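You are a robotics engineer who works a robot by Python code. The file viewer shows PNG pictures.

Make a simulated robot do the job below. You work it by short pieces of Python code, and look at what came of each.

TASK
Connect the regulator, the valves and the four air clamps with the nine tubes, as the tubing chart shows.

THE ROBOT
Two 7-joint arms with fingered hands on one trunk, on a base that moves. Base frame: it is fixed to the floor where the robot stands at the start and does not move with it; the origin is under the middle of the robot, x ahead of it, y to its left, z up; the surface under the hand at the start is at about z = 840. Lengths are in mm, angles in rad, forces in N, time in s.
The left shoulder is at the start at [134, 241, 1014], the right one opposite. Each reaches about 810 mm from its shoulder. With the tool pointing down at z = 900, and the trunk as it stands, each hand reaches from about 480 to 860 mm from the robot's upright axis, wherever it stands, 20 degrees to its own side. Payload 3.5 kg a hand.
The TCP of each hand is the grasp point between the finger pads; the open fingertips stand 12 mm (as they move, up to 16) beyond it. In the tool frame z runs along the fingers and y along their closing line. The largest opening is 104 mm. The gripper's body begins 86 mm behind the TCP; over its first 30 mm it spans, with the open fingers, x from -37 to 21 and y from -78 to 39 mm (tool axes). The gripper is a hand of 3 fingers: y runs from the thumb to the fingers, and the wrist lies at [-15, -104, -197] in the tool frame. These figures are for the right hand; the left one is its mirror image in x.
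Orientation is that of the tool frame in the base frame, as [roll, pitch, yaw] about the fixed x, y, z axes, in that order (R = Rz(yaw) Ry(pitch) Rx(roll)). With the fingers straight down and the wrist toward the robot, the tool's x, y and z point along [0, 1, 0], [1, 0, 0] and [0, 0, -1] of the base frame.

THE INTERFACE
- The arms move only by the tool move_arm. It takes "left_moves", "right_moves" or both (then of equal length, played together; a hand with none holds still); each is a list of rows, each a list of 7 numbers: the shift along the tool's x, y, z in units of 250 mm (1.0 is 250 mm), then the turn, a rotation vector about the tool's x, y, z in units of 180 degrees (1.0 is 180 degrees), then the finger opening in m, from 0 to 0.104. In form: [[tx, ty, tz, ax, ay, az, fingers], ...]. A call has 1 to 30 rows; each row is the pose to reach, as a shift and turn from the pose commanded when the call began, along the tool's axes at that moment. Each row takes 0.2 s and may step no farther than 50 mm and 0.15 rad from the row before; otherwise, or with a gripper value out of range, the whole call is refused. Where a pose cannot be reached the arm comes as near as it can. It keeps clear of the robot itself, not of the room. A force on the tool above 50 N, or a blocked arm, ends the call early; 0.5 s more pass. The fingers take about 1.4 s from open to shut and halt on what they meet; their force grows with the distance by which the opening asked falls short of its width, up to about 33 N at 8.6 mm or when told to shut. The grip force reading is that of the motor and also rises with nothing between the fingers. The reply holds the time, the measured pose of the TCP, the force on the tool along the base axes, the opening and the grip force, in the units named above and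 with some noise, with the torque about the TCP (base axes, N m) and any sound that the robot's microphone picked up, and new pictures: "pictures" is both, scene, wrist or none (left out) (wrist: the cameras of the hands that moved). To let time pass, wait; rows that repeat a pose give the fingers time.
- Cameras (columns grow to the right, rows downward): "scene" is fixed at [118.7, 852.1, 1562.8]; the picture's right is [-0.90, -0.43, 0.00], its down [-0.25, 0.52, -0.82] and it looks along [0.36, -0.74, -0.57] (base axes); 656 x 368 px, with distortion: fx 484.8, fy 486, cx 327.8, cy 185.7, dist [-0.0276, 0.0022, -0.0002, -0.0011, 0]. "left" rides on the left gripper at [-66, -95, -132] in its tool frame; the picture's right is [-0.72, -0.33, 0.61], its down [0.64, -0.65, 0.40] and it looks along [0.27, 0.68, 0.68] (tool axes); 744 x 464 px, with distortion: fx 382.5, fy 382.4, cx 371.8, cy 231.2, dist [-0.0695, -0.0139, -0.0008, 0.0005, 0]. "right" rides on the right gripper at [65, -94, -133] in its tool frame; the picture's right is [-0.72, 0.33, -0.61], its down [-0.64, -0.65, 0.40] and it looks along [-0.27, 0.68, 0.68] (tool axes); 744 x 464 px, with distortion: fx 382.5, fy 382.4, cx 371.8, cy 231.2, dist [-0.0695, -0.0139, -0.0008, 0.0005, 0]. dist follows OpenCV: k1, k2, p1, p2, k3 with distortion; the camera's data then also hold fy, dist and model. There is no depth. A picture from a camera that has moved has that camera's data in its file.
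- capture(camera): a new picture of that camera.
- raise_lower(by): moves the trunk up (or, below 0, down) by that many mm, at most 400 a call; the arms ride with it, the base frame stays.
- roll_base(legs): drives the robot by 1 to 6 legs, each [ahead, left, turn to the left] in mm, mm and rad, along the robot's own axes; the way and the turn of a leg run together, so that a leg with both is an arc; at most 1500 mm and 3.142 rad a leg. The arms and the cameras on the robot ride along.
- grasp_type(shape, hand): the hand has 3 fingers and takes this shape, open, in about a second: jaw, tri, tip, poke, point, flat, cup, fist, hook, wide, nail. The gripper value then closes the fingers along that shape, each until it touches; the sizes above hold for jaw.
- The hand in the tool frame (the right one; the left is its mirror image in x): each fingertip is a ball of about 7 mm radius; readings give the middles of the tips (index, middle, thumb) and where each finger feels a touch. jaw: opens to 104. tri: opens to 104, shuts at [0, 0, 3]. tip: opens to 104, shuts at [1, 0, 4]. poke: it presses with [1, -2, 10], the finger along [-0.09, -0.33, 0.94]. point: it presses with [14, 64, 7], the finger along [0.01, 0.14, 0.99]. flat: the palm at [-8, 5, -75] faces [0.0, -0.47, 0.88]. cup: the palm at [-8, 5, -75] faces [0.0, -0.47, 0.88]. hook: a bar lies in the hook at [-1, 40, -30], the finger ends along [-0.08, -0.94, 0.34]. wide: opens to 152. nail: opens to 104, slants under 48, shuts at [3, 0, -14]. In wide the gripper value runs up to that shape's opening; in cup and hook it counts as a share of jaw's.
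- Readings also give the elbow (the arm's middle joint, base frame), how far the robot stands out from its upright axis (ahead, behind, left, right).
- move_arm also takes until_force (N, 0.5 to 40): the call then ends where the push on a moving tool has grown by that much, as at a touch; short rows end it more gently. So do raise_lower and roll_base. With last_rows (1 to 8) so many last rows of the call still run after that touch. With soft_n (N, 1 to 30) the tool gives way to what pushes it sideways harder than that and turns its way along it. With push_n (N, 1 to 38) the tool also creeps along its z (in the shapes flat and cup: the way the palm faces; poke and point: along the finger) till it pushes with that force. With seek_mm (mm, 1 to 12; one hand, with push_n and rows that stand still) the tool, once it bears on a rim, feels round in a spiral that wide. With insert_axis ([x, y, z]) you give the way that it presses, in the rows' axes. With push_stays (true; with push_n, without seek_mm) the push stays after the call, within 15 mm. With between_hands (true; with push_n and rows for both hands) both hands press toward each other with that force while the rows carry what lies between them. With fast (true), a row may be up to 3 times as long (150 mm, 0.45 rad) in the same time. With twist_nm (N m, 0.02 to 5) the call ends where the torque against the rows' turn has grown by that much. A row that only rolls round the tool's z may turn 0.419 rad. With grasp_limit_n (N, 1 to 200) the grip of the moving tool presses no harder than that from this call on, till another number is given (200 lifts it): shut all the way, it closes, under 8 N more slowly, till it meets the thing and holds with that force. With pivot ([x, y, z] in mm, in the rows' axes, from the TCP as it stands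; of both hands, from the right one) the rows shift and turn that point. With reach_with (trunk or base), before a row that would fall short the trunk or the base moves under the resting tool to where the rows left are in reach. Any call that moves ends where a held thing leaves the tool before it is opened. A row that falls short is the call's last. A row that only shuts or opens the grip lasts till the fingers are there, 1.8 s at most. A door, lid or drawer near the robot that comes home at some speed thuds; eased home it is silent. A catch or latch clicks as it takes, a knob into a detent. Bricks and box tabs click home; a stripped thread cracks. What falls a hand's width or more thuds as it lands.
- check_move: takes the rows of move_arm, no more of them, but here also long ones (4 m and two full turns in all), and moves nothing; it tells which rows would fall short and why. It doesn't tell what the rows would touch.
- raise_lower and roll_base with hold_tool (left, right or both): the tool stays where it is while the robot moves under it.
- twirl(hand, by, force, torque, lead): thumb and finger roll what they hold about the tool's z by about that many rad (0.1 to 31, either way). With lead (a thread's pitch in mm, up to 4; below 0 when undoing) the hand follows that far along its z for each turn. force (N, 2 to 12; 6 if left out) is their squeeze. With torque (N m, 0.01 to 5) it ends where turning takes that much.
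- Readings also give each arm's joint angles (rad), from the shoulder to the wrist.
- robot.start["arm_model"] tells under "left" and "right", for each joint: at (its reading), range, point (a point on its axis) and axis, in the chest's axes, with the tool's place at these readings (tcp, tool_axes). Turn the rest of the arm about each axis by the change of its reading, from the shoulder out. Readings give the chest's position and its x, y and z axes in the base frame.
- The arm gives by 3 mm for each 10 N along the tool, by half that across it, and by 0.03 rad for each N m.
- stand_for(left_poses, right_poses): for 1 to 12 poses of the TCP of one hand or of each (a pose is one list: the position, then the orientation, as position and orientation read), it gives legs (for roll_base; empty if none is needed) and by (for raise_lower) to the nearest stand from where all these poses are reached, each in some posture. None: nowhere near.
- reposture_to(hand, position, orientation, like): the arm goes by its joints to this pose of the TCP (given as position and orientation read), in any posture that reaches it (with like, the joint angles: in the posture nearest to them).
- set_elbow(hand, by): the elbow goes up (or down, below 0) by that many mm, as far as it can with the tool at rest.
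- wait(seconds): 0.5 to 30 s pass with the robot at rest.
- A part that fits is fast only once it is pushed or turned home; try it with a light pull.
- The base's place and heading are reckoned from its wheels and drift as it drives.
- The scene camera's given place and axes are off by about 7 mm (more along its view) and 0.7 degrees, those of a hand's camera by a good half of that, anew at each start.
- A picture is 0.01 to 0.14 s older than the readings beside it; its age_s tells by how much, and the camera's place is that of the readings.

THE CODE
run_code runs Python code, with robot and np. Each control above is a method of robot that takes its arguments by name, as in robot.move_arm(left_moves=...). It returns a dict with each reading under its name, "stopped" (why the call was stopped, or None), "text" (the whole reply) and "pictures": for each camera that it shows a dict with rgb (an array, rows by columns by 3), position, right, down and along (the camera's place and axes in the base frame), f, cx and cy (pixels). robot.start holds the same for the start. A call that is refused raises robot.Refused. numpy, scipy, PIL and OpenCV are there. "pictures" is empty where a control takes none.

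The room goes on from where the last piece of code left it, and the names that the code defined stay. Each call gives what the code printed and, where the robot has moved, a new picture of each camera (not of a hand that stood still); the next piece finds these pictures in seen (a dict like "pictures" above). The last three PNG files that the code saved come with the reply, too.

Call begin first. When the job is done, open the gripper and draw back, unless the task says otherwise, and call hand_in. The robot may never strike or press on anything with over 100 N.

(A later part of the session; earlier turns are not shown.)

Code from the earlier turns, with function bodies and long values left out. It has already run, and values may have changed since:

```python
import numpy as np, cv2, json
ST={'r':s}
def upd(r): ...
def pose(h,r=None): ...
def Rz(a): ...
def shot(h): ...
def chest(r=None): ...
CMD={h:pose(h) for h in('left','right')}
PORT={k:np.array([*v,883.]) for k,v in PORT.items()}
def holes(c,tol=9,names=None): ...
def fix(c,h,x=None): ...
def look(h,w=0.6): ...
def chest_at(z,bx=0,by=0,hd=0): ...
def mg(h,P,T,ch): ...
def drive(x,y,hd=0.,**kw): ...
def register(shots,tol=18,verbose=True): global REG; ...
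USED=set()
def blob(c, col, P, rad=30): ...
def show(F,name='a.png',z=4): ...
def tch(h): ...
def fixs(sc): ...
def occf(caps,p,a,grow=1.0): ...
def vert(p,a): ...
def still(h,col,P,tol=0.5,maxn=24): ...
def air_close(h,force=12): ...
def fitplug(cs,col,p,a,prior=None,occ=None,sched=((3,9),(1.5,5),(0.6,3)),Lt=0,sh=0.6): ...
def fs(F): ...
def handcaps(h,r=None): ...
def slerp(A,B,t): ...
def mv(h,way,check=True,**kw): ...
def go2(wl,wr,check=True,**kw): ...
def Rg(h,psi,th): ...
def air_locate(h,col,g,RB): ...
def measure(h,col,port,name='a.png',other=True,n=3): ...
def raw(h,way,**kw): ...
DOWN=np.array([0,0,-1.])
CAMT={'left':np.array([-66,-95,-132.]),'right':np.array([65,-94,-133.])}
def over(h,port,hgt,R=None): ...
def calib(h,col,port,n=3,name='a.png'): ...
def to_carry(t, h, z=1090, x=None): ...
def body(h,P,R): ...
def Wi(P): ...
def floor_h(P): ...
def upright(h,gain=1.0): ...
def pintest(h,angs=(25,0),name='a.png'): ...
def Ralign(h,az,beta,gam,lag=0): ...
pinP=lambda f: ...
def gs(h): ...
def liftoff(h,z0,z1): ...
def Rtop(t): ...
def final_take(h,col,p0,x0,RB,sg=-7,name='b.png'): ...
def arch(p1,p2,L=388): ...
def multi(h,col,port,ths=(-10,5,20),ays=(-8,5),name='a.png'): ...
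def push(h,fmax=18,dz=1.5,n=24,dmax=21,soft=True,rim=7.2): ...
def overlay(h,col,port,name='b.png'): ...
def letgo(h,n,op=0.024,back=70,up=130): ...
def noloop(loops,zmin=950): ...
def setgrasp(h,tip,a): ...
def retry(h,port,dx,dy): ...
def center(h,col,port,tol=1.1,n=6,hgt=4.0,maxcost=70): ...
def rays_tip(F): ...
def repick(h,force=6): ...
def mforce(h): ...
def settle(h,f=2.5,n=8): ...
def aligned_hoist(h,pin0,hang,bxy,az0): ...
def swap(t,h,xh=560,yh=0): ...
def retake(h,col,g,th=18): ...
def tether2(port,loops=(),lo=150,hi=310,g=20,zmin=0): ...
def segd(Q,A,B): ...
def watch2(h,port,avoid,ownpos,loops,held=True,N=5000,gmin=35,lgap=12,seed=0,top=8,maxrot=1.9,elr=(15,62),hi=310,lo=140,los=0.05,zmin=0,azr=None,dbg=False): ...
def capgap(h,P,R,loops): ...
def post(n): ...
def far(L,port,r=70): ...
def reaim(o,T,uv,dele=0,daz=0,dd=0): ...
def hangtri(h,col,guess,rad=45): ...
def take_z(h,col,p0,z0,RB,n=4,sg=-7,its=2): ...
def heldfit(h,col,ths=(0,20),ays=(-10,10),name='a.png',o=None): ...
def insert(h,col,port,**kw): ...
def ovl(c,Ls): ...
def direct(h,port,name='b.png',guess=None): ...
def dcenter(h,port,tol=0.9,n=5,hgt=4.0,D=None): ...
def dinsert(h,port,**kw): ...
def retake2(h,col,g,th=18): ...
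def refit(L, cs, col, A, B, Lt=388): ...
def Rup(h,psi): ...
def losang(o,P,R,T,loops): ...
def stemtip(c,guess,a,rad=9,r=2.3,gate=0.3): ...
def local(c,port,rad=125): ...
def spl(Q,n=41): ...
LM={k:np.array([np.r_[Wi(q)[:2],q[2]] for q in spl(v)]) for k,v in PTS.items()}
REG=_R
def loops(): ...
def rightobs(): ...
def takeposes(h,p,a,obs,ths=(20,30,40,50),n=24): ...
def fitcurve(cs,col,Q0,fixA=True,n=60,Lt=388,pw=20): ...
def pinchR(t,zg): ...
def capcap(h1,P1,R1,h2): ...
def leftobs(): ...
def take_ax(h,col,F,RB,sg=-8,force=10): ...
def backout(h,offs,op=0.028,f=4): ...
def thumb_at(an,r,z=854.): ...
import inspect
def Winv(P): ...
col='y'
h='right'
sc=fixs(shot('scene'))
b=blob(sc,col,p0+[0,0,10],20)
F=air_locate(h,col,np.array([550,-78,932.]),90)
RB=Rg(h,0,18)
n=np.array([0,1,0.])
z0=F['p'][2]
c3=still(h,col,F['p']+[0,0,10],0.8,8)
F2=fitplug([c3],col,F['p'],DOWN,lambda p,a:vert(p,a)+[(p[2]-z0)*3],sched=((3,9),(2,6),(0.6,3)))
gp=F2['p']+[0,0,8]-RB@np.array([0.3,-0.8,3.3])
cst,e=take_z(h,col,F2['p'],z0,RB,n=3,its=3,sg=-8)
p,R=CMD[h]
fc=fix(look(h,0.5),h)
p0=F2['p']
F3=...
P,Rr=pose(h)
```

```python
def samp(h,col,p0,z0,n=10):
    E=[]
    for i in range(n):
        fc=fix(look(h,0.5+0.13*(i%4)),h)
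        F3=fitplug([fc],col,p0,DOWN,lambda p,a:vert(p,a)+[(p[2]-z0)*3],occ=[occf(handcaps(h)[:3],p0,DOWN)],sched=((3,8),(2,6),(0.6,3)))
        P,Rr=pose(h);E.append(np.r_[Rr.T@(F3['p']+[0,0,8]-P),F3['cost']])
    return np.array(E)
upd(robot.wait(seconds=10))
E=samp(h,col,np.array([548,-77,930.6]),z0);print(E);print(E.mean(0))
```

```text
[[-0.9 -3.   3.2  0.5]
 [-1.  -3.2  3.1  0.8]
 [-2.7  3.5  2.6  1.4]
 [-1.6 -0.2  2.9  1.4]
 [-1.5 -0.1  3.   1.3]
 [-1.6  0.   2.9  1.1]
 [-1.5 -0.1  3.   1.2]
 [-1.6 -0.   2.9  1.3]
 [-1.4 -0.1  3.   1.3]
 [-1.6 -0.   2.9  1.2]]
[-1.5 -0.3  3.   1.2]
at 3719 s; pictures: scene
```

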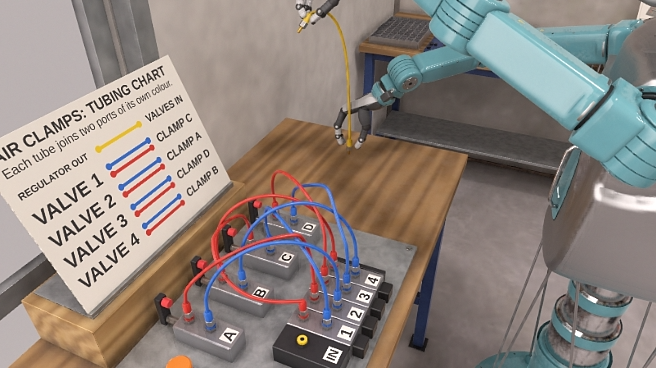

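```python
air_close('right',10);print(ST['r']['right_fingertips']);print(tch('left'))
```

```text
t3721 [[5.8, 3.2, 3.6], [-5.6, 5.4, 5.2], [-0.3, -6.8, 3.0]] g4.2 w4.1 T[0.02, -0.01, 0.04]
t3722 [[5.8, 1.6, 2.4], [-6.1, 6.0, 5.6], [1.5, -4.7, 2.6]] g7.4 w3.0 T[-0.01, 0.02, 0.04]
[[8.1, 2.2, 2.9], [-9.3, 10.8, 5.8], [1.4, -11.1, 3.6]]
t3722 [[-5.0, 4.6, 2.2], [6.0, 4.7, 5.8], [0.2, -7.0, 2.5]] g9.7 w4.4 T[0.08, -0.01, 0.01]
at 3722 s; pictures: scene, right
```

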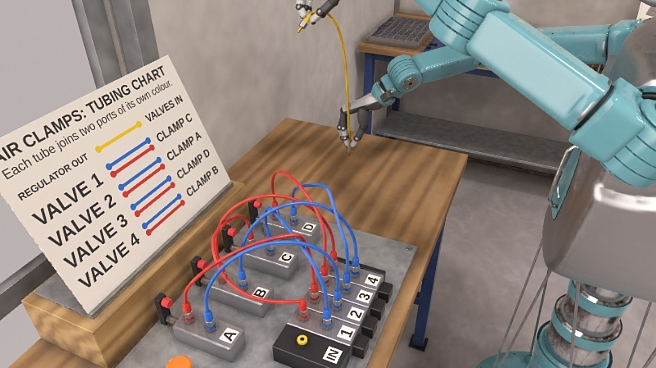

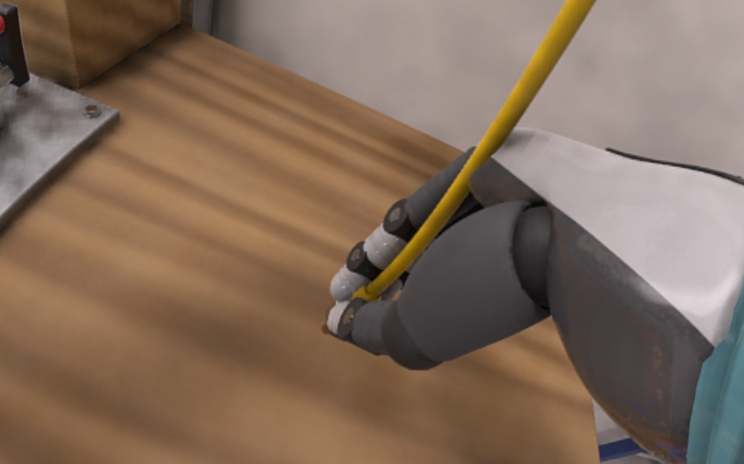

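```python
p,R=CMD[h]
mv(h,[(p,R,0.032),(p,R,0.032)],strict=False);raw(h,[(p+[0,-0.9,0],R)]*3);upd(robot.wait(seconds=8))
E=samp(h,col,np.array([548,-77,930.6]),z0,6);print(E)
```

```text
[[-3.5  1.2  1.8  1.1]
 [-1.2 -2.4  2.6  0.7]
 [-2.5 -0.5  2.1  0.7]
 [-2.5 -0.4  2.1  0.8]
 [-2.5 -0.6  2.1  0.7]
 [-2.4 -0.7  2.1  0.6]]
at 3740 s; pictures: scene, right
```

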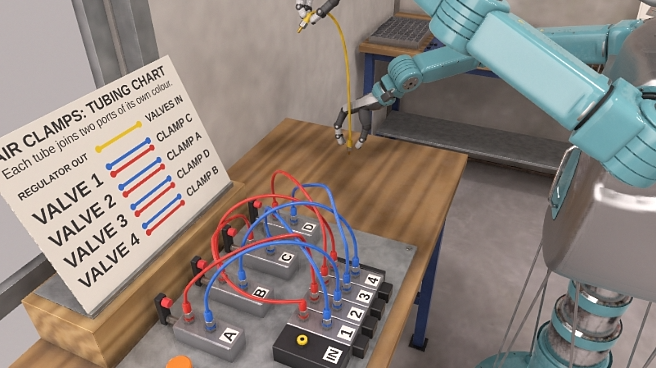

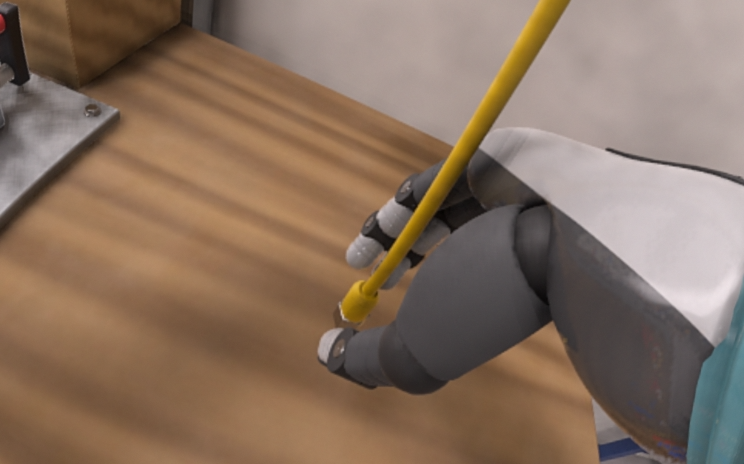

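```python
tgt=np.array([-0.3,-0.8,3.3])
for it in range(4):
    e=E[-3:,:3].mean(0)-tgt;print('e',e,np.ptp(E[-3:,:3],axis=0))
    if abs(e[0])<0.5 and abs(e[2])<1 and abs(e[1])<3 and np.ptp(E[-3:,0])<0.7: break
    p,R=CMD[h];raw(h,[(p+R@(e*[1,0.5,1]),R)]*3);upd(robot.wait(seconds=2));E=samp(h,col,np.array([548,-78,930.6]),z0,4)
else: raise RuntimeError('not centred')
mv(h,[(*CMD[h],0.0),(*CMD[h],0.0)],grasp_limit_n=2);print(tch(h),ST['r']['right_fingertips'])
```

```text
e [-2.2  0.2 -1.2] [0.  0.2 0. ]
e [ 5.2 -5.6  2.4] [0.1 0.2 0. ]
e [-1.2 -2.1  0.4] [0.  0.1 0. ]
e [-2.1  3.6 -0.8] [0.1 0.2 0. ]
Traceback (most recent call last):
  File "code386", line 6, in <module>
    else: raise RuntimeError('not centred')
          ^^^^^^^^^^^^^^^^^^^^^^^^^^^^^^^^^
RuntimeError: not centred
at 3765 s; pictures: scene
```

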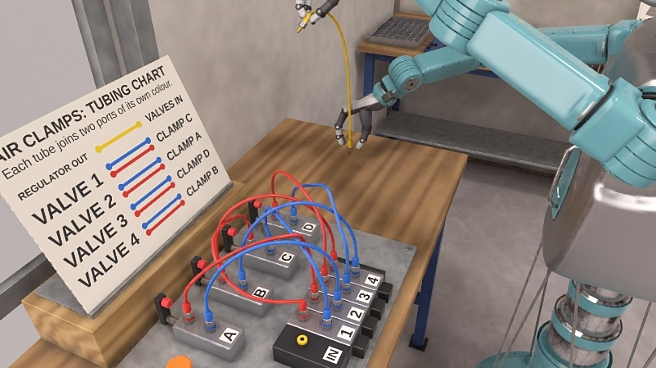

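```python
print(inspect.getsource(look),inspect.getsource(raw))
def samp2(h,col,p0,z0,n=8):
    E=[]
    for i in range(n):
        raw(h,[CMD[h]]*(1+i%3));fc=fix(shot(h),h)
        F3=fitplug([fc],col,p0,DOWN,lambda p,a:vert(p,a)+[(p[2]-z0)*3],occ=[occf(handcaps(h)[:3],p0,DOWN)],sched=((3,8),(2,6),(0.6,3)))
        P,Rr=pose(h);E.append(np.r_[Rr.T@(F3['p']+[0,0,8]-P),F3['cost'],ST['r']['time']])
    return np.array(E)
for i in range(3): raw(h,[CMD[h]]*30)
E=samp2(h,col,np.array([548,-78,930.6]),z0);print(E,E.mean(0));print(tch('left'))
```

```text
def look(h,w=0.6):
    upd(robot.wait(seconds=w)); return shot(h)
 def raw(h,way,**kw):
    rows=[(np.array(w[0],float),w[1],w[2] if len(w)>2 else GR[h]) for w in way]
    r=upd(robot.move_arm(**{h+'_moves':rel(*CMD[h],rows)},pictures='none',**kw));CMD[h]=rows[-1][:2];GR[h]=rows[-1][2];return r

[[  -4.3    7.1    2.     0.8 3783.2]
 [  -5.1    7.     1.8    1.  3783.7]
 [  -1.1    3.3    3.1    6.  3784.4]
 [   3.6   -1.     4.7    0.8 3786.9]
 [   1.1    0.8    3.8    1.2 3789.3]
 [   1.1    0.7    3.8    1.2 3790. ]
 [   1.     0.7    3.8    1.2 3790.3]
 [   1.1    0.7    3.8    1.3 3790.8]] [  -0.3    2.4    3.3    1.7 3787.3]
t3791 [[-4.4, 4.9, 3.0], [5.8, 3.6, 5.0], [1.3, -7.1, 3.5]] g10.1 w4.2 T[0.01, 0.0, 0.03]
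at 3791 s; pictures: scene
```

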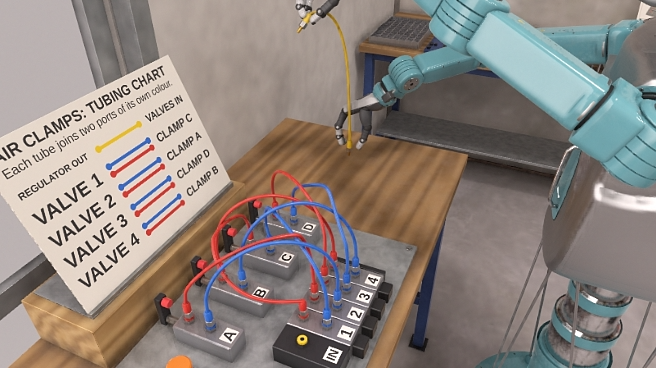

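```python
p,R=CMD[h]
for op in(0.018,0.013,0.009):
    raw(h,[(p,R,op)]*10,grasp_limit_n=2);print(op,tch(h))
mv(h,[(*CMD[h],0.0),(*CMD[h],0.0)],grasp_limit_n=2);print(tch(h),ST['r']['right_fingertips'])
```

```text
0.018 t3794 None g0.1 w18.8 T[-0.02, 0.0, -0.01]
0.013 t3796 None g0.1 w13.6 T[-0.02, 0.01, -0.04]
0.009 t3799 [[4.9, 5.8, 2.8], [-5.5, 6.8, 6.0], [-0.4, -5.9, 2.9]] g2.3 w9.9 T[0.0, -0.02, -0.01]
t3800 [[5.5, 5.5, 3.3], [-4.8, 5.7, 5.6], [0.2, -6.4, 3.0]] g1.9 w9.9 T[0.0, 0.01, 0.01] [[9.0, 10.0, 4.8], [-8.7, 11.1, 4.0], [0.3, -12.1, 3.4]]
at 3800 s; pictures: scene, right
```

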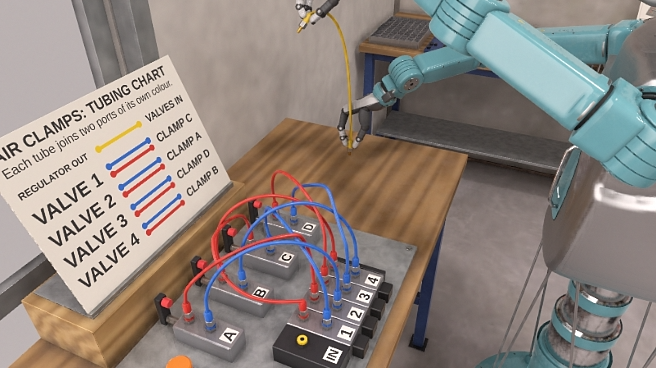

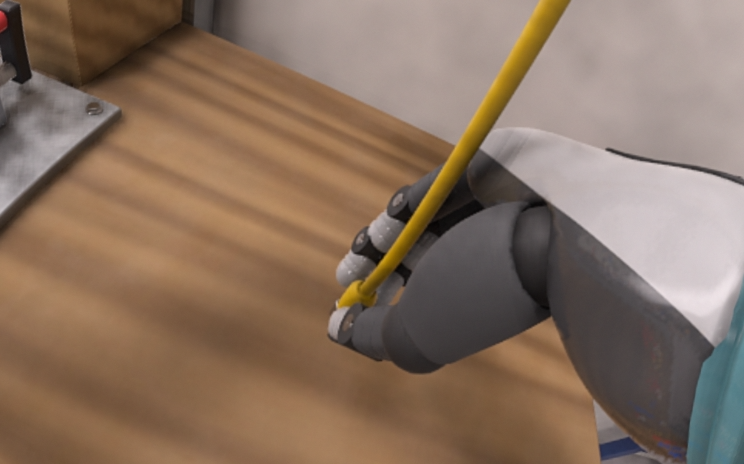

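```python
air_close('right',10);Fi=ST['r']['right_fingertips'];print(Fi)
if abs(Fi[0][1]-Fi[1][1])<4:
    to_carry('left','right',z=1175);print(ST['r']['right_fingertips'],ST['r']['left_fingertips'])
```

```text
t3800 [[5.0, 5.7, 3.4], [-5.0, 7.1, 6.3], [0.3, -5.4, 3.3]] g5.5 w10.5 T[0.01, 0.0, 0.03]
t3802 [[6.3, 5.9, 2.9], [-5.0, 6.4, 6.9], [0.0, -5.2, 3.3]] g10.0 w9.4 T[-0.02, 0.01, -0.02]
[[9.2, 9.6, 3.3], [-9.3, 10.3, 3.6], [0.4, -11.2, 2.2]]
t3807 [[-6.0, 5.3, 3.1], [5.8, 4.8, 4.5], [0.2, -6.3, 2.7]] g10.0 w3.2 T[-0.01, -0.02, -0.01] | t3807 [[6.6, 7.0, 2.5], [-4.7, 7.1, 7.1], [-0.2, -5.4, 2.9]] g10.0 w9.1 T[0.0, 0.01, 0.02]
[[9.2, 9.6, 3.3], [-9.3, 10.3, 3.6], [-1.1, -11.1, 2.3]] [[-9.3, 7.0, 2.7], [9.5, 8.3, 3.7], [-0.1, -11.0, 2.4]]
at 3807 s; pictures: scene, right, left
```

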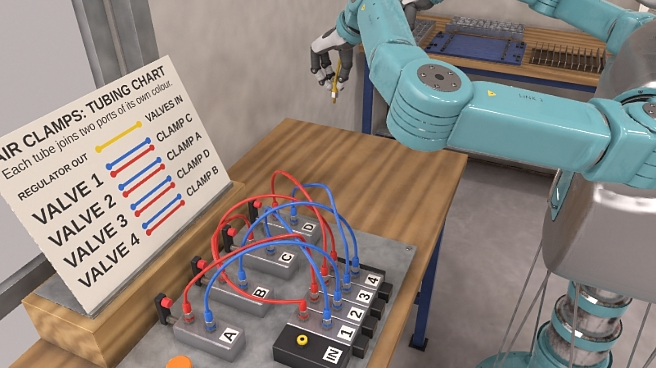

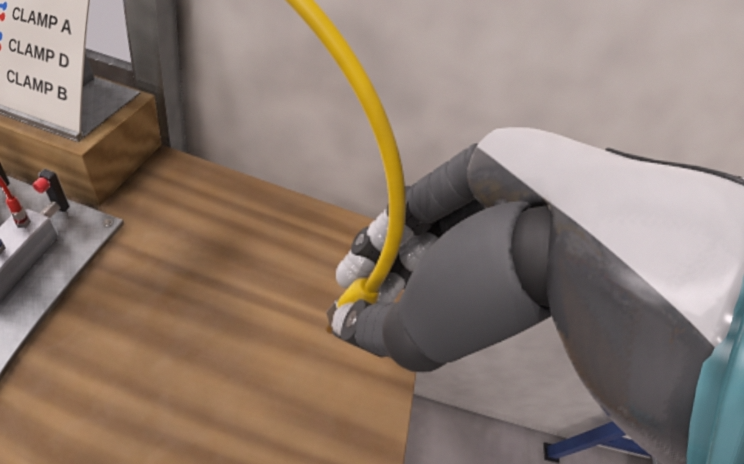

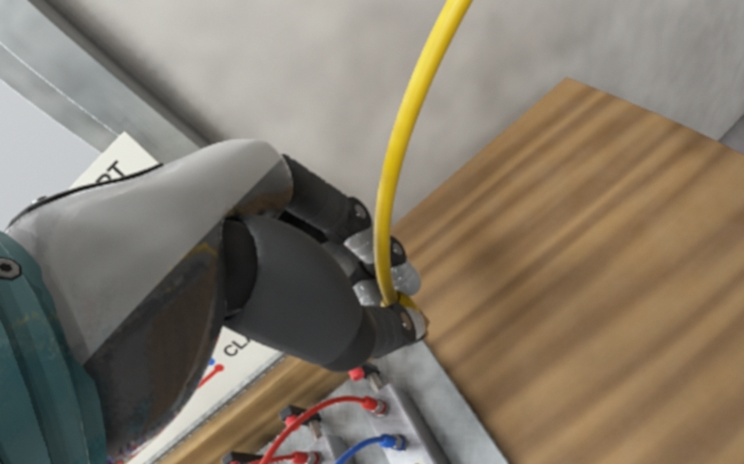

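```python
setgrasp('right',[-8,0,37],[-14,0,56]);setgrasp('left',[6,-2,34],[10,-5,56])
LOOPS=loops();print(list(LM))
for h,port in(('right','IN'),('left','OUT')):
    for psi in range(-75,76,15):
        gp,gR=over(h,port,8,Rup(h,psi));gp2,_=over(h,port,-12,Rup(h,psi))
        print(h,psi,min(capgap(h,gp,gR,LOOPS)),min(capgap(h,gp2,gR,LOOPS)),[mg(h,gp,gR,chest_at(1170,bx,by)) for bx,by in((-235,450),(-235,520),(-235,600),(-235,680),(-180,520),(-180,600))])
```

```text
['Cr', 'Cb', 'Br', 'Dr', 'Bb', 'Ar', 'Db', 'Ab']
right -75 6 5 ['0.18', '0.34', '0.37', '0.37', '0.35', '0.36']
right -60 4 0 ['0.25', '0.27', '0.27', '0.28', '0.25', '0.22']
right -45 0 -8 ['0.33', '0.33', '0.35', '0.40', '0.28', '0.28']
right -30 -6 -13 ['0.43', '0.44', '0.48', '0.52', '0.36', '0.37']
right -15 -9 -12 ['0.57', '0.63', '0.58', '0.54', '0.47', '0.35']
right 0 -7 -12 ['0.72', '0.70', '0.61', '0.61', '0.47', '0.38']
right 15 -8 -16 ['0.77', '0.76', '0.70', '0.71', '0.51', '0.45']
right 30 -13 -23 ['0.78', '0.86', '0.82', '0.85', '0.60', '0.56']
right 45 -23 -34 ['0.76', '0.95', '0.97', '0.93', '0.73', '0.69']
right 60 -35 -40 ['0.69', '0.87', '0.84', '0.75', '0.88', '0.85']
right 75 -36 -44 ['0.57', '0.72', '0.66', '0.71', '0.82', '0.75']
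left -75 87 87 ['0.56', '0.61', '0.50', '  - ', '0.72', '0.73']
left -60 90 90 ['0.76', '0.83', '0.66', '0.42', '0.92', '0.84']
left -45 93 93 ['0.96', '0.94', '0.76', '0.54', '0.92', '0.90']
left -30 95 94 ['1.06', '1.00', '0.80', '0.58', '0.77', '0.84']
left -15 98 97 ['0.92', '0.94', '0.80', '0.56', '0.67', '0.76']
left 0 103 102 ['0.84', '0.88', '0.75', '0.50', '0.62', '0.74']
left 15 108 108 ['0.81', '0.73', '0.66', '0.40', '0.58', '0.53']
left 30 92 92 ['0.59', '0.51', '0.48', '0.27', '0.41', '0.39']
left 45 63 63 ['0.40', '0.37', '0.36', '0.11', '0.31', '0.30']
left 60 37 36 ['0.30', '0.28', '0.26', '  - ', '0.25', '0.23']
left 75 18 15 ['0.23', '0.21', '0.08', '  - ', '0.21', '0.16']
at 3807 s; pictures: none, as the robot has not moved
```

```python
for psi in (-75,-60,-45,-30,-15,0,15):
    gp,gR=over('right','IN',8,Rup('right',psi));gp2,_=over('right','IN',-12,Rup('right',psi))
    print(psi,capgap('right',gp,gR,LOOPS),capgap('right',gp2,gR,LOOPS))
for k,L in zip(LM,LOOPS): print(k,np.round(L[::max(1,len(L)//8)]).astype(int).tolist())
drive(-235,520)
cL=fix(look('left'),'left');cR=fix(shot('right'),'right');print(holes(cL,25,['IN','OUT']),holes(cR,25,['IN','OUT']));print(pose('left')[0],pose('right')[0],gs('left'),gs('right'))
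```

```text
-75 [29, 6, 140, 105, 94, 53, 101, 38] [25, 5, 141, 103, 101, 56, 99, 39]
-60 [27, 4, 131, 101, 85, 45, 98, 29] [20, 0, 131, 99, 92, 47, 96, 29]
-45 [25, 0, 122, 98, 76, 36, 96, 20] [17, -8, 123, 96, 84, 37, 90, 20]
-30 [23, -6, 114, 97, 68, 27, 92, 11] [14, -13, 115, 91, 77, 28, 86, 13]
-15 [20, -9, 108, 92, 61, 19, 90, 4] [9, -12, 109, 86, 70, 21, 84, 7]
0 [18, -7, 104, 91, 56, 13, 90, -1] [7, -12, 106, 84, 65, 17, 85, 5]
15 [18, -8, 103, 92, 53, 9, 79, -3] [8, -16, 106, 85, 62, 16, 71, 5]
Cr [[549, 326, 936], [544, 345, 981], [538, 382, 1012], [524, 427, 1026], [498, 469, 1020], [461, 491, 997], [419, 484, 972], [379, 455, 960], [353, 426, 936]]
Cb [[505, 320, 936], [497, 323, 987], [476, 338, 1029], [443, 360, 1059], [401, 382, 1074], [356, 401, 1067], [321, 415, 1034], [304, 422, 986], [308, 420, 936]]
Br [[535, 430, 936], [534, 426, 983], [519, 414, 1035], [494, 390, 1072], [461, 357, 1078], [419, 328, 1067], [390, 308, 1034], [379, 293, 982], [371, 291, 936]]
Dr [[563, 222, 935], [556, 227, 985], [539, 245, 1030], [509, 267, 1065], [466, 289, 1080], [421, 306, 1066], [385, 320, 1033], [365, 331, 988], [365, 336, 936]]
Bb [[490, 424, 936], [477, 419, 982], [454, 415, 1031], [423, 402, 1069], [386, 373, 1085], [356, 336, 1070], [336, 307, 1034], [326, 291, 986], [326, 285, 936]]
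Ar [[521, 534, 936], [508, 529, 981], [481, 513, 1016], [448, 489, 1041], [416, 461, 1060], [388, 433, 1070], [369, 408, 1059], [359, 391, 1017], [359, 382, 955]]
Db [[519, 216, 933], [511, 221, 989], [490, 232, 1029], [461, 249, 1055], [427, 269, 1065], [392, 289, 1061], [361, 307, 1042], [336, 322, 1008], [322, 329, 959]]
Ab [[477, 528, 935], [470, 522, 992], [453, 506, 1033], [430, 484, 1059], [402, 457, 1070], [373, 430, 1066], [347, 406, 1046], [327, 387, 1011], [316, 376, 961]]
base [-235.7, 500.5, -0.004] None []
{'IN': (np.float64(690.329853862213), np.float64(351.8740431454419), np.float64(6.938133915667479)), 'OUT': (np.float64(509.96101364522417), np.float64(379.03898635477583), np.float64(8.202750262302754))} {'IN': (np.float64(160.2996563573883), np.float64(421.753264604811), np.float64(10.33842150474298)), 'OUT': (np.float64(80.67901234567901), np.float64(299.7641975308642), np.float64(10.409709890057583))}
[ 366.8  641.4 1175.3] [ 367.4  363.4 1174.8] z [3.1, 5.0, 3.4] w3.2 z [3.4, 5.7, 3.2] w8.1
at 3811 s; pictures: scene, right, left
```

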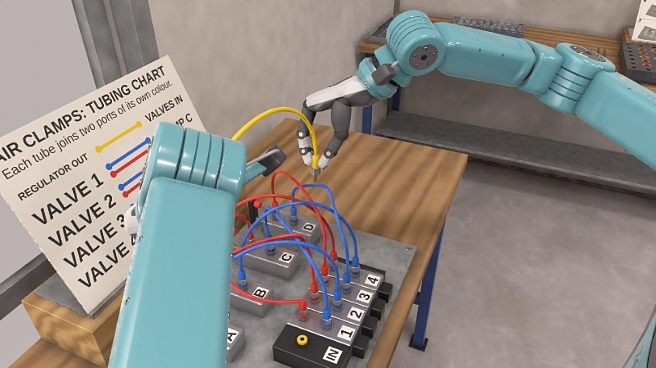

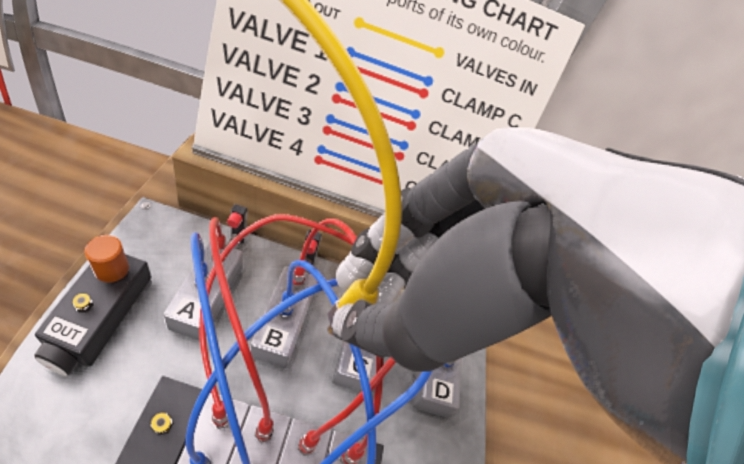

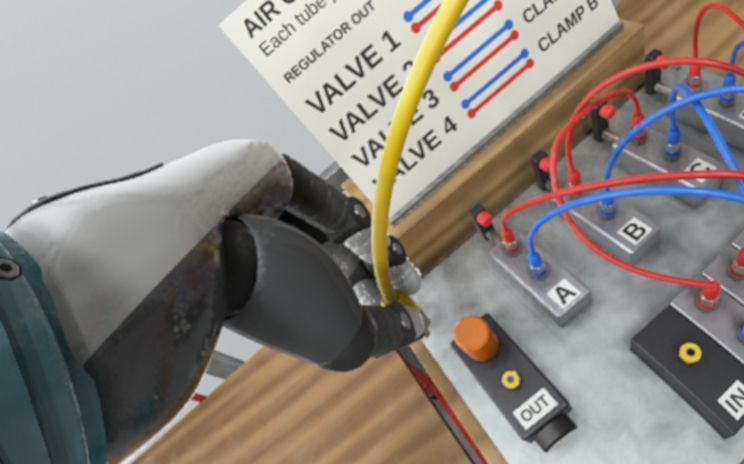

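```python
register([cL,cR],tol=20);LOOPS=loops();print(PORT['IN'],PORT['OUT'])
h,o,port='right','left','IN'
KNOB=np.array([PORT['OUT']+Rz(REG[3])@np.array([55+dx,dy,z]) for dx,dy in((18,0),(-18,0),(0,18),(0,-18),(0,0)) for z in(0,18,36)])
OBS=LOOPS+[post(n) for n in USED]+[KNOB]
WPS={}
for psi in(-45,-25):
    gp,gR=over(h,port,22,Rup(h,psi));print('psi',psi,gp,capgap(h,gp,gR,LOOPS))
    WPS[psi]=watch2(o,port,body(h,gp,gR),gp+gR@CAMT[h],OBS,held=True,lo=165,top=6,dbg=True)
```

```text
REG [-39.44, 83.81, 1.61, 6.56] n 4 rms 1.04
[322.7 481.  905.7] [387.6 631.1 905.8]
psi -45 [321.9 480.1 965.6] [31, 5, 122, 100, 73, 36, 100, 23]
1375 {'t': 14671, 'los': 873, 'l': 1699, 'g': 3402, 'occ': 18, 'ik': 29}
[164.5 496.1 884.6] z [ 0.3 -0.4 -0.9] y [ 0.8  0.7 -0. ] [ 0.3 -0.5] el 25 az -171 d 260 mm 0.28 gap 94 lg 125 bl 60 los 0.18 sc 2.8
[164.  539.  860.8] z [ 0.5 -0.4 -0.8] y [0.7 0.7 0.1] [ 0.6 -0.5] el 16 az -179 d 260 mm 0.49 gap 123 lg 151 bl 64 los 0.18 sc 2.9
[164.2 458.9 887.8] z [ 0.4 -0.6 -0.6] y [ 0.6  0.7 -0.3] [ 0.3 -0.5] el 28 az -175 d 260 mm 0.40 gap 76 lg 113 bl 55 los 0.18 sc 3.0
[230.1 617.1 990. ] z [ 0.6  0.1 -0.8] y [0.8 0.1 0.6] [ 0.8 -0.2] el 23 az 170 d 260 mm 0.26 gap 43 lg 168 bl 52 los 0.18 sc 3.0
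[179.  572.5 934.6] z [ 0.5 -0.1 -0.9] y [0.8 0.3 0.5] [ 0.4 -0.3] el 18 az 178 d 290 mm 0.27 gap 79 lg 158 bl 60 los 0.16 sc 3.1
[184.7 593.4 909.1] z [ 0.5 -0.3 -0.8] y [0.8 0.3 0.4] [ 0.5 -0.3] el 16 az 169 d 290 mm 0.26 gap 117 lg 170 bl 58 los 0.16 sc 3.1
psi -25 [322.2 479.9 965.6] [29, 0, 112, 101, 62, 24, 96, 11]
1419 {'t': 14671, 'los': 650, 'l': 1687, 'g': 3471, 'occ': 13, 'ik': 46}
[164.  539.  860.8] z [ 0.5 -0.4 -0.8] y [0.7 0.7 0.1] [ 0.6 -0.5] el 16 az -179 d 260 mm 0.49 gap 119 lg 151 bl 55 los 0.18 sc 2.9
[171.9 463.8 858.1] z [ 0.6 -0.6 -0.5] y [ 0.6  0.8 -0.3] [ 0.5 -0.4] el 18 az -177 d 260 mm 0.34 gap 112 lg 114 bl 54 los 0.18 sc 3.1
[157.9 516.7 905.5] z [ 0.6 -0.2 -0.8] y [0.7 0.7 0.3] [ 0.4 -0.3] el 17 az -169 d 290 mm 0.36 gap 114 lg 138 bl 58 los 0.16 sc 3.2
[159.  489.8 893.7] z [ 0.7 -0.2 -0.7] y [0.5 0.8 0.2] [ 0.4 -0.2] el 17 az -165 d 290 mm 0.29 gap 129 lg 126 bl 60 los 0.16 sc 3.2
[179.  572.5 934.6] z [ 0.5 -0.1 -0.9] y [0.8 0.3 0.5] [ 0.4 -0.3] el 18 az 178 d 290 mm 0.27 gap 93 lg 158 bl 52 los 0.16 sc 3.3
[ 203.   588.6 1013. ] z [ 0.8  0.2 -0.6] y [ 0.6 -0.1  0.8] [ 0.7 -0.1] el 16 az 174 d 290 mm 0.24 gap 41 lg 160 bl 53 los 0.16 sc 3.4
at 3811 s; pictures: none, as the robot has not moved
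```

```python
for psi in(-45,-10):
    gp,gR=over(h,port,22,Rup(h,psi));print('psi',psi,gp,capgap(h,gp,gR,LOOPS))
    WPS[psi,1]=watch2(o,port,body(h,gp,gR),gp+gR@CAMT[h],OBS,held=True,lo=150,top=6,dbg=True,azr=(50,155),N=9000,gmin=28)
print(chest(),CMD['left'])
```

```text
psi -45 [321.9 480.1 965.6] [31, 5, 122, 100, 73, 36, 100, 23]
1424 {'t': 7720, 'l': 2175, 'g': 1616, 'occ': 40, 'ik': 2}
[245.4 625.9 996.9] z [ 0.7 -0.2 -0.6] y [ 0.6 -0.1  0.8] [0.7 0. ] el 17 az 155 d 290 mm 0.25 gap 56 lg 148 bl 52 los 0.16 sc 3.4
[236.5 658.2 987. ] z [ 0.6  0.1 -0.8] y [ 0.8 -0.2  0.6] [ 0.7 -0.4] el 20 az 155 d 290 mm 0.15 gap 69 lg 163 bl 49 los 0.16 sc 3.6
[270.5 637.1 989.2] z [ 0.7 -0.4 -0.6] y [ 0.6 -0.1  0.8] [0.7 0.1] el 16 az 144 d 290 mm 0.39 gap 62 lg 122 bl 50 los 0.16 sc 3.6
[332.3 630.4 999.1] z [ 0.7 -0.4 -0.6] y [ 0.4 -0.5  0.8] [ 0.7 -0.1] el 16 az 130 d 260 mm 0.64 gap 46 lg 67 bl 47 los 0.18 sc 3.6
[428.9 604.2 991.9] z [ 0.5 -0.5 -0.7] y [ 0.  -0.8  0.6] [ 0.6 -0.4] el 17 az 94 d 260 mm 0.83 gap 82 lg 27 bl 48 los 0.18 sc 3.7
[297.8 625.9 983. ] z [ 0.7 -0.5 -0.5] y [0.7 0.2 0.7] [0.8 0.3] el 20 az 144 d 260 mm 0.52 gap 64 lg 97 bl 45 los 0.18 sc 3.7
psi -10 [322.5 479.8 965.6] [26, -3, 106, 97, 55, 16, 94, 4]
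1647 {'t': 7720, 'l': 2214, 'g': 615, 'occ': 22, 'ik': 12}
[408.8 599.8 982.2] z [ 0.6 -0.3 -0.7] y [ 0.2 -0.8  0.5] [ 0.6 -0.5] el 20 az 107 d 230 mm 0.75 gap 78 lg 24 bl 53 los 0.21 sc 3.0
[424.  607.  993.6] z [ 0.4 -0.5 -0.8] y [ 0.2 -0.7  0.6] [ 0.7 -0.3] el 21 az 97 d 260 mm 0.72 gap 107 lg 29 bl 55 los 0.18 sc 3.0
[418.3 601.4 999.3] z [ 0.4 -0.6 -0.7] y [ 0.1 -0.7  0.7] [ 0.7 -0.2] el 19 az 97 d 260 mm 0.82 gap 101 lg 38 bl 58 los 0.18 sc 3.0
[ 365.   633.1 1017.6] z [ 0.7 -0.5 -0.6] y [-0.  -0.8  0.6] [ 0.6 -0.2] el 15 az 109 d 290 mm 0.99 gap 104 lg 61 bl 56 los 0.16 sc 3.4
[ 413.8  571.5 1031.9] z [ 0.4 -0.5 -0.7] y [-0.1 -0.8  0.6] [ 0.7 -0.2] el 28 az 94 d 260 mm 0.70 gap 75 lg 31 bl 51 los 0.18 sc 3.5
[332.3 630.4 999.1] z [ 0.7 -0.4 -0.6] y [ 0.4 -0.5  0.8] [ 0.7 -0.1] el 16 az 130 d 260 mm 0.64 gap 88 lg 67 bl 48 los 0.18 sc 3.5
(array([-198.6,  501.6, 1243.5]), array([[ 1. ,  0. ,  0.1],
       [-0. ,  1. , -0. ],
       [-0.1,  0. ,  1. ]])) (array([ 366.7,  641.6, 1175.3]), array([[ 0. ,  1. , -0. ],
       [ 1. , -0. , -0.2],
       [-0.2,  0. , -1. ]]))
at 3811 s; pictures: none, as the robot has not moved
```

```python
w=WPS[-10,1][2];psi=-20
gp,gR=over(h,port,25,Rup(h,psi));print(gp,capgap(h,gp,gR,LOOPS),[min(capgap(h,gp+[-10,22,dz],gR,LOOPS)) for dz in(20,60,100,140,180)])
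go2((w['P']+[-10,70,175],slerp(CMD['left'][1],w['R'],0.5)),(gp+[-10,22,200],slerp(CMD['right'][1],gR,0.6)),step=12,astep=0.06);print(gs('left'),gs('right'))
go2((w['P']+[0,50,70],w['R']),(gp+[-10,22,60],gR),step=10,astep=0.06);print(gs('left'),gs('right'),ST['r']['right_contact_force'],chest()[0])
```

```text
[322.3 479.8 968.6] [29, 0, 110, 100, 59, 22, 96, 9] [31, 40, 51, 71, 94]
z [3.2, 5.3, 2.7] w3.1 z [2.5, 6.4, 3.1] w8.5
z [4.0, 4.2, 2.7] w2.7 z [3.5, 6.4, 1.5] w9.7 [0.3, 0.1, 0.3] [-198.7  501.6 1243.6]
at 3818 s; pictures: scene, right, left
```

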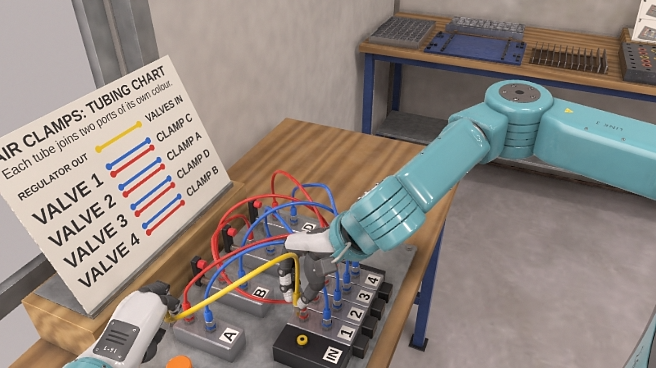

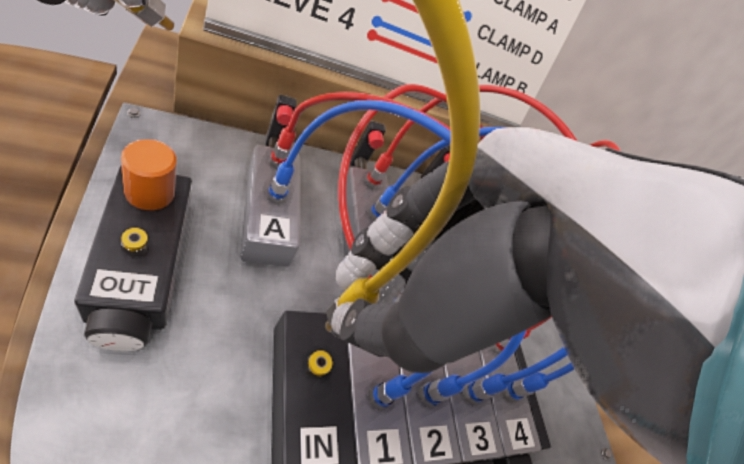

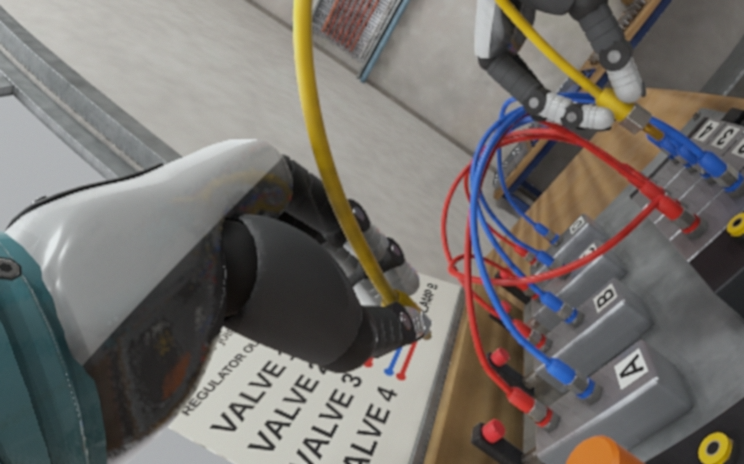

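```python
go2((w['P'],w['R']),(gp+[-5,10,8],gR),step=8,astep=0.06);print(gs('left'),gs('right'),ST['r']['right_contact_force'])
mv(o,reaim(o,PORT[port]+[0,0,20],(0.58,-0.15)),step=8,astep=0.05);upd(robot.wait(seconds=.5))
cL=fix(shot('left'),'left');cR=fix(shot('right'),'right');register([cL,cR],tol=8);print(PORT['IN'])
F=multi(h,col,port,ths=(5,20),ays=(-8,5))
```

```text
z [4.1, 4.6, 2.3] w2.7 z [2.7, 5.5, 2.5] w8.7 [-0.3, -0.2, -0.4]
REG [-37.85, 84.9, -0.78, 6.27] n 3 rms 1.28
[324.8 482.6 903.3]
5 -8 cost 27 [-3.9  1.5 35.5] [-7.4 -1.6 56.8] [0.31, 0.6]
5 5 cost 27 [-3.9  1.5 35.5] [-7.4 -1.5 56.8] [0.31, 0.6]
20 -8 cost 27 [-3.8  1.4 35.6] [-7.4 -1.6 56.8] [0.31, 0.6]
20 5 cost 27 [-3.8  1.4 35.6] [-7.4 -1.6 56.8] [0.31, 0.6]
at 3824 s; pictures: scene, right, left, a.png
```

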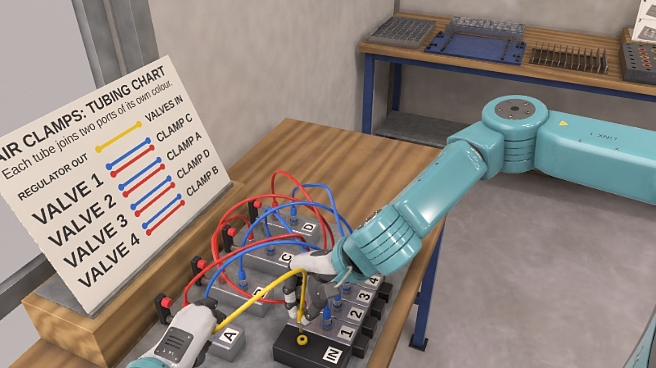

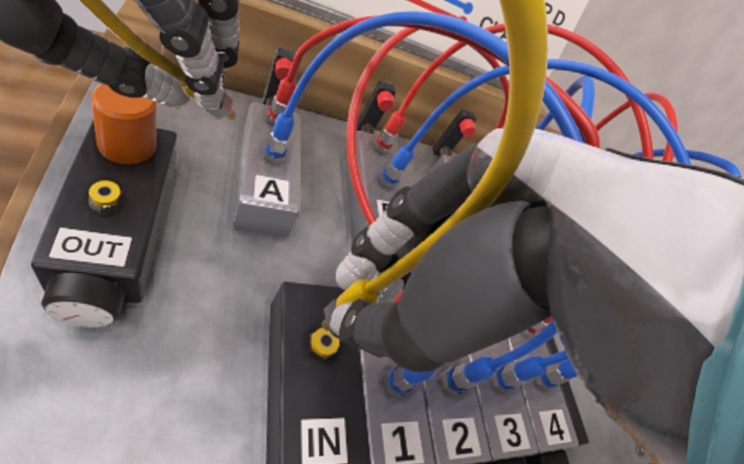

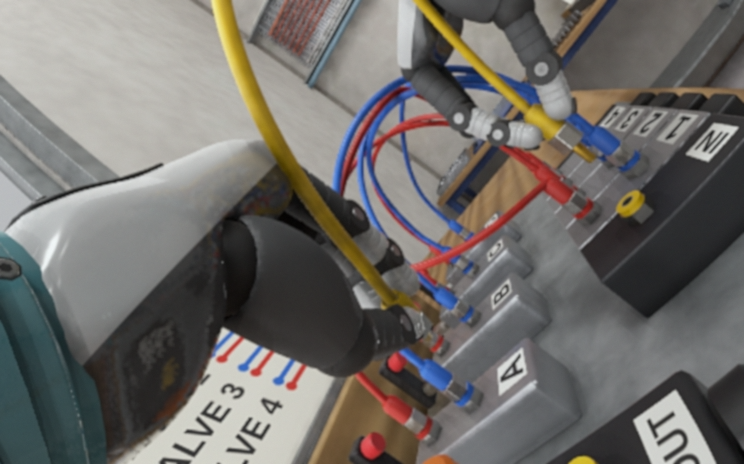

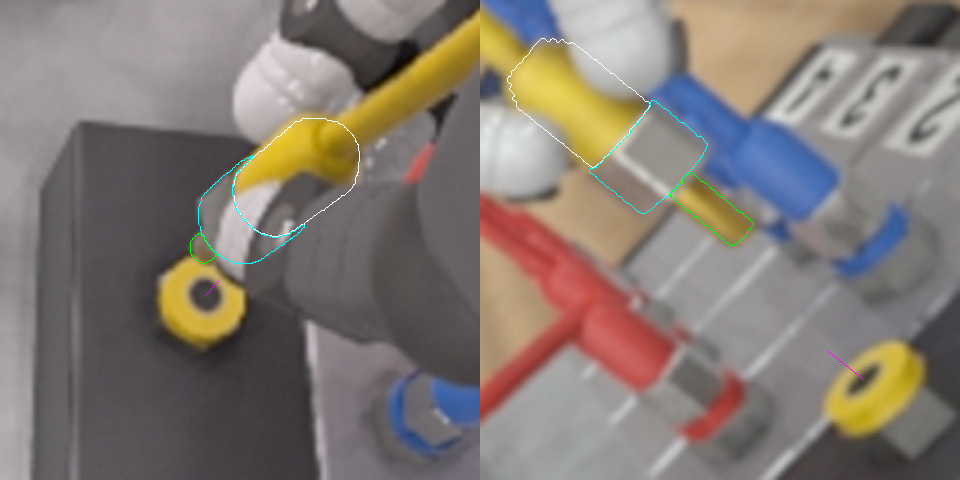

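```python
_local0=local;MEM=[]
def local(c,port,rad=125):
    c2,ns=_local0(c,port,rad)
    if ns:
        MEM.append((port,np.array(c['position']),c2['position']-c['position']));return c2,ns
    ds=[d for pt,p,d in MEM if pt==port and np.linalg.norm(p-c['position'])<45]
    if ds: c=dict(c);c['position']=c['position']+np.mean(ds[-2:],0)
    return c,0
upright(h);M=measure(h,col,port,'a.png',n=2)
p,R=CMD[h];mv(h,(p-M['err']+[0,0,20],R),step=4);upd(robot.wait(seconds=.5))
F=calib(h,col,port,n=2);print([(np.round(p).tolist(),np.round(d,1).tolist()) for _,p,d in MEM]);print(ST['r']['right_contact_force'],tch(h))
```

```text
tip-port [-7.4 11.6 37.8] tilt [-0.7 -0.4] cost 16 off [0.5, 0.1] b [0.32, 0.61] [1, 1] tool [-1.7  0.7 11.4] [-8.1 -2.1 56.7]
tip-port [ 0.   1.3 20.3] tilt [-0.9 -1.1] cost 21 off [0.5, 0.3] b [0.47, 0.61] [1, 1] tool [-1.3  1.2 10.5] [-8.9 -2.1 56.6]
tip-port [ 0.1  1.3 20.3] tilt [-0.8 -1.2] cost 25 off [0.4, 0.2] b [0.49, 0.61] [1, 1] tool [-1.2  1.1 10.4] [-8.8 -2.  56.6]
frozen tip [-5.1  0.2 35.1] axis [-8.9 -2.1 56.6] spread [0.  0.  0.1 0.  0.1 0. ]
[([237.0, 567.0, 1114.0], [0.9, 1.0, -0.0]), ([296.0, 728.0, 1017.0], [0.7, -0.4, 1.1]), ([244.0, 558.0, 1097.0], [1.0, 0.8, 0.1]), ([296.0, 728.0, 1017.0], [0.7, -0.4, 1.1]), ([244.0, 558.0, 1097.0], [1.0, 0.8, 0.1]), ([296.0, 728.0, 1017.0], [0.7, -0.4, 1.1])]
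[0.1, -0.1, 0.2] t3831 [[5.1, 5.6, 3.1], [-4.8, 6.0, 6.1], [1.1, -5.0, 3.0]] g10.0 w9.0 T[-0.03, -0.04, -0.01]
at 3831 s; pictures: scene, right, a.png
```

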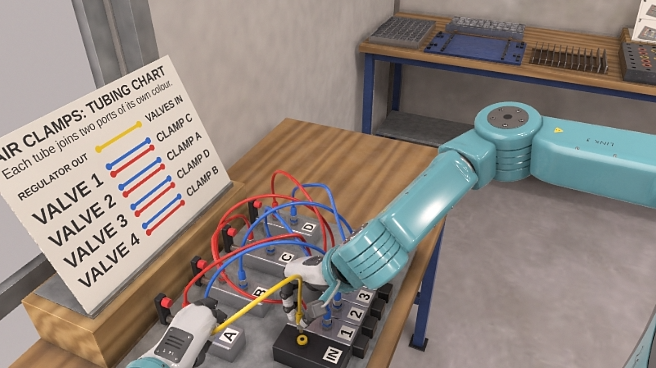

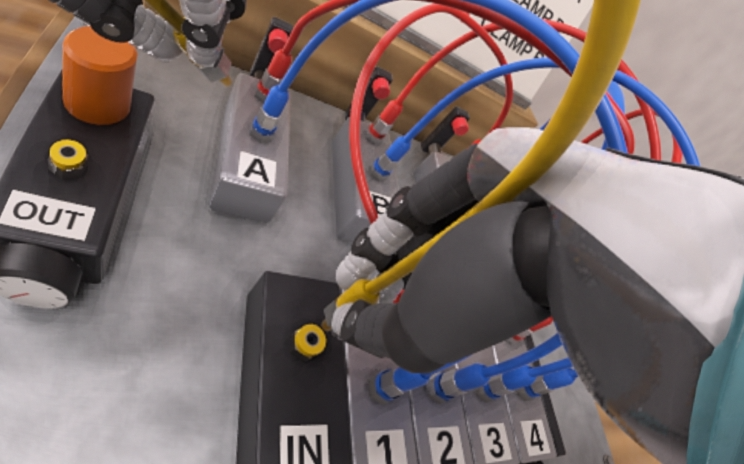

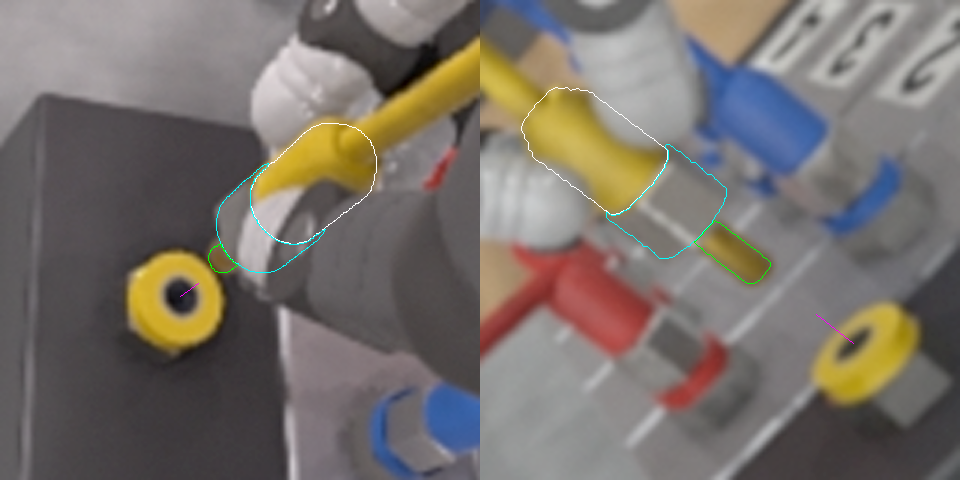

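```python
ok=insert(h,col,port,hgt=11,tol=0.9);print(ok,tch(o))
```

```text
tip-port [-0.1  1.5 20.3] tilt [-0.6 -0.9] cost 22 off [0.2, 0.2] b [0.45, 0.6] [1, 1] tool [-1.4  0.8 10.5] [-8.5 -1.9 56.6]
tip-port [-0.1  1.2 10. ] tilt [-2.4 -0.8] cost 36 off [0.6, 0.4] b [0.69, 0.6] [0, 1] tool [-1.4  0.4 11.6] [-9.  -3.6 56.5]
tip-port [-0.5 -1.3 12.3] tilt [-0.8 -0.6] cost 25 off [0.3, 0.4] b [0.7, 0.61] [1, 1] tool [-0.9  1.1 11.1] [-8.3 -2.2 56.7]
tip-port [ 0.3 -0.4 10. ] tilt [-1.5 -0. ] cost 27 off [0.6, 0.5] b [0.65, 0.61] [1, 1] tool [-1.2  0.8 11.4] [-8.  -3.  56.7]
depth 3.4 [0.6 1.5] [-0.1, 0.2, 0.6]
d4.5 F3.2  | d4.9 F3.9  | d7.8 F3.0  | d8.2 F5.5  | d7.7 F6.5  | d8.1 F6.9  | d7.7 F8.4  | d8.0 F10.4  | d10.6 F13.0  | d11.0 F14.2  | d12.2 F15.8  | d15.7 F11.7 ['heard: snap'] | t3855 [[4.9, 5.1, 3.1], [-4.9, 5.8, 7.7], [-0.2, -6.3, 2.5]] g10.0 w8.5 T[-0.06, -0.04, 0.01]
pull [-1.34, -0.28, -4.24] rise 2.3 True
True t3861 [[-4.9, 5.5, 3.2], [5.3, 5.5, 5.0], [-0.1, -5.7, 2.7]] g9.7 w4.4 T[-0.02, -0.03, 0.01]
at 3861 s; pictures: scene, right, b.png, a.png
```

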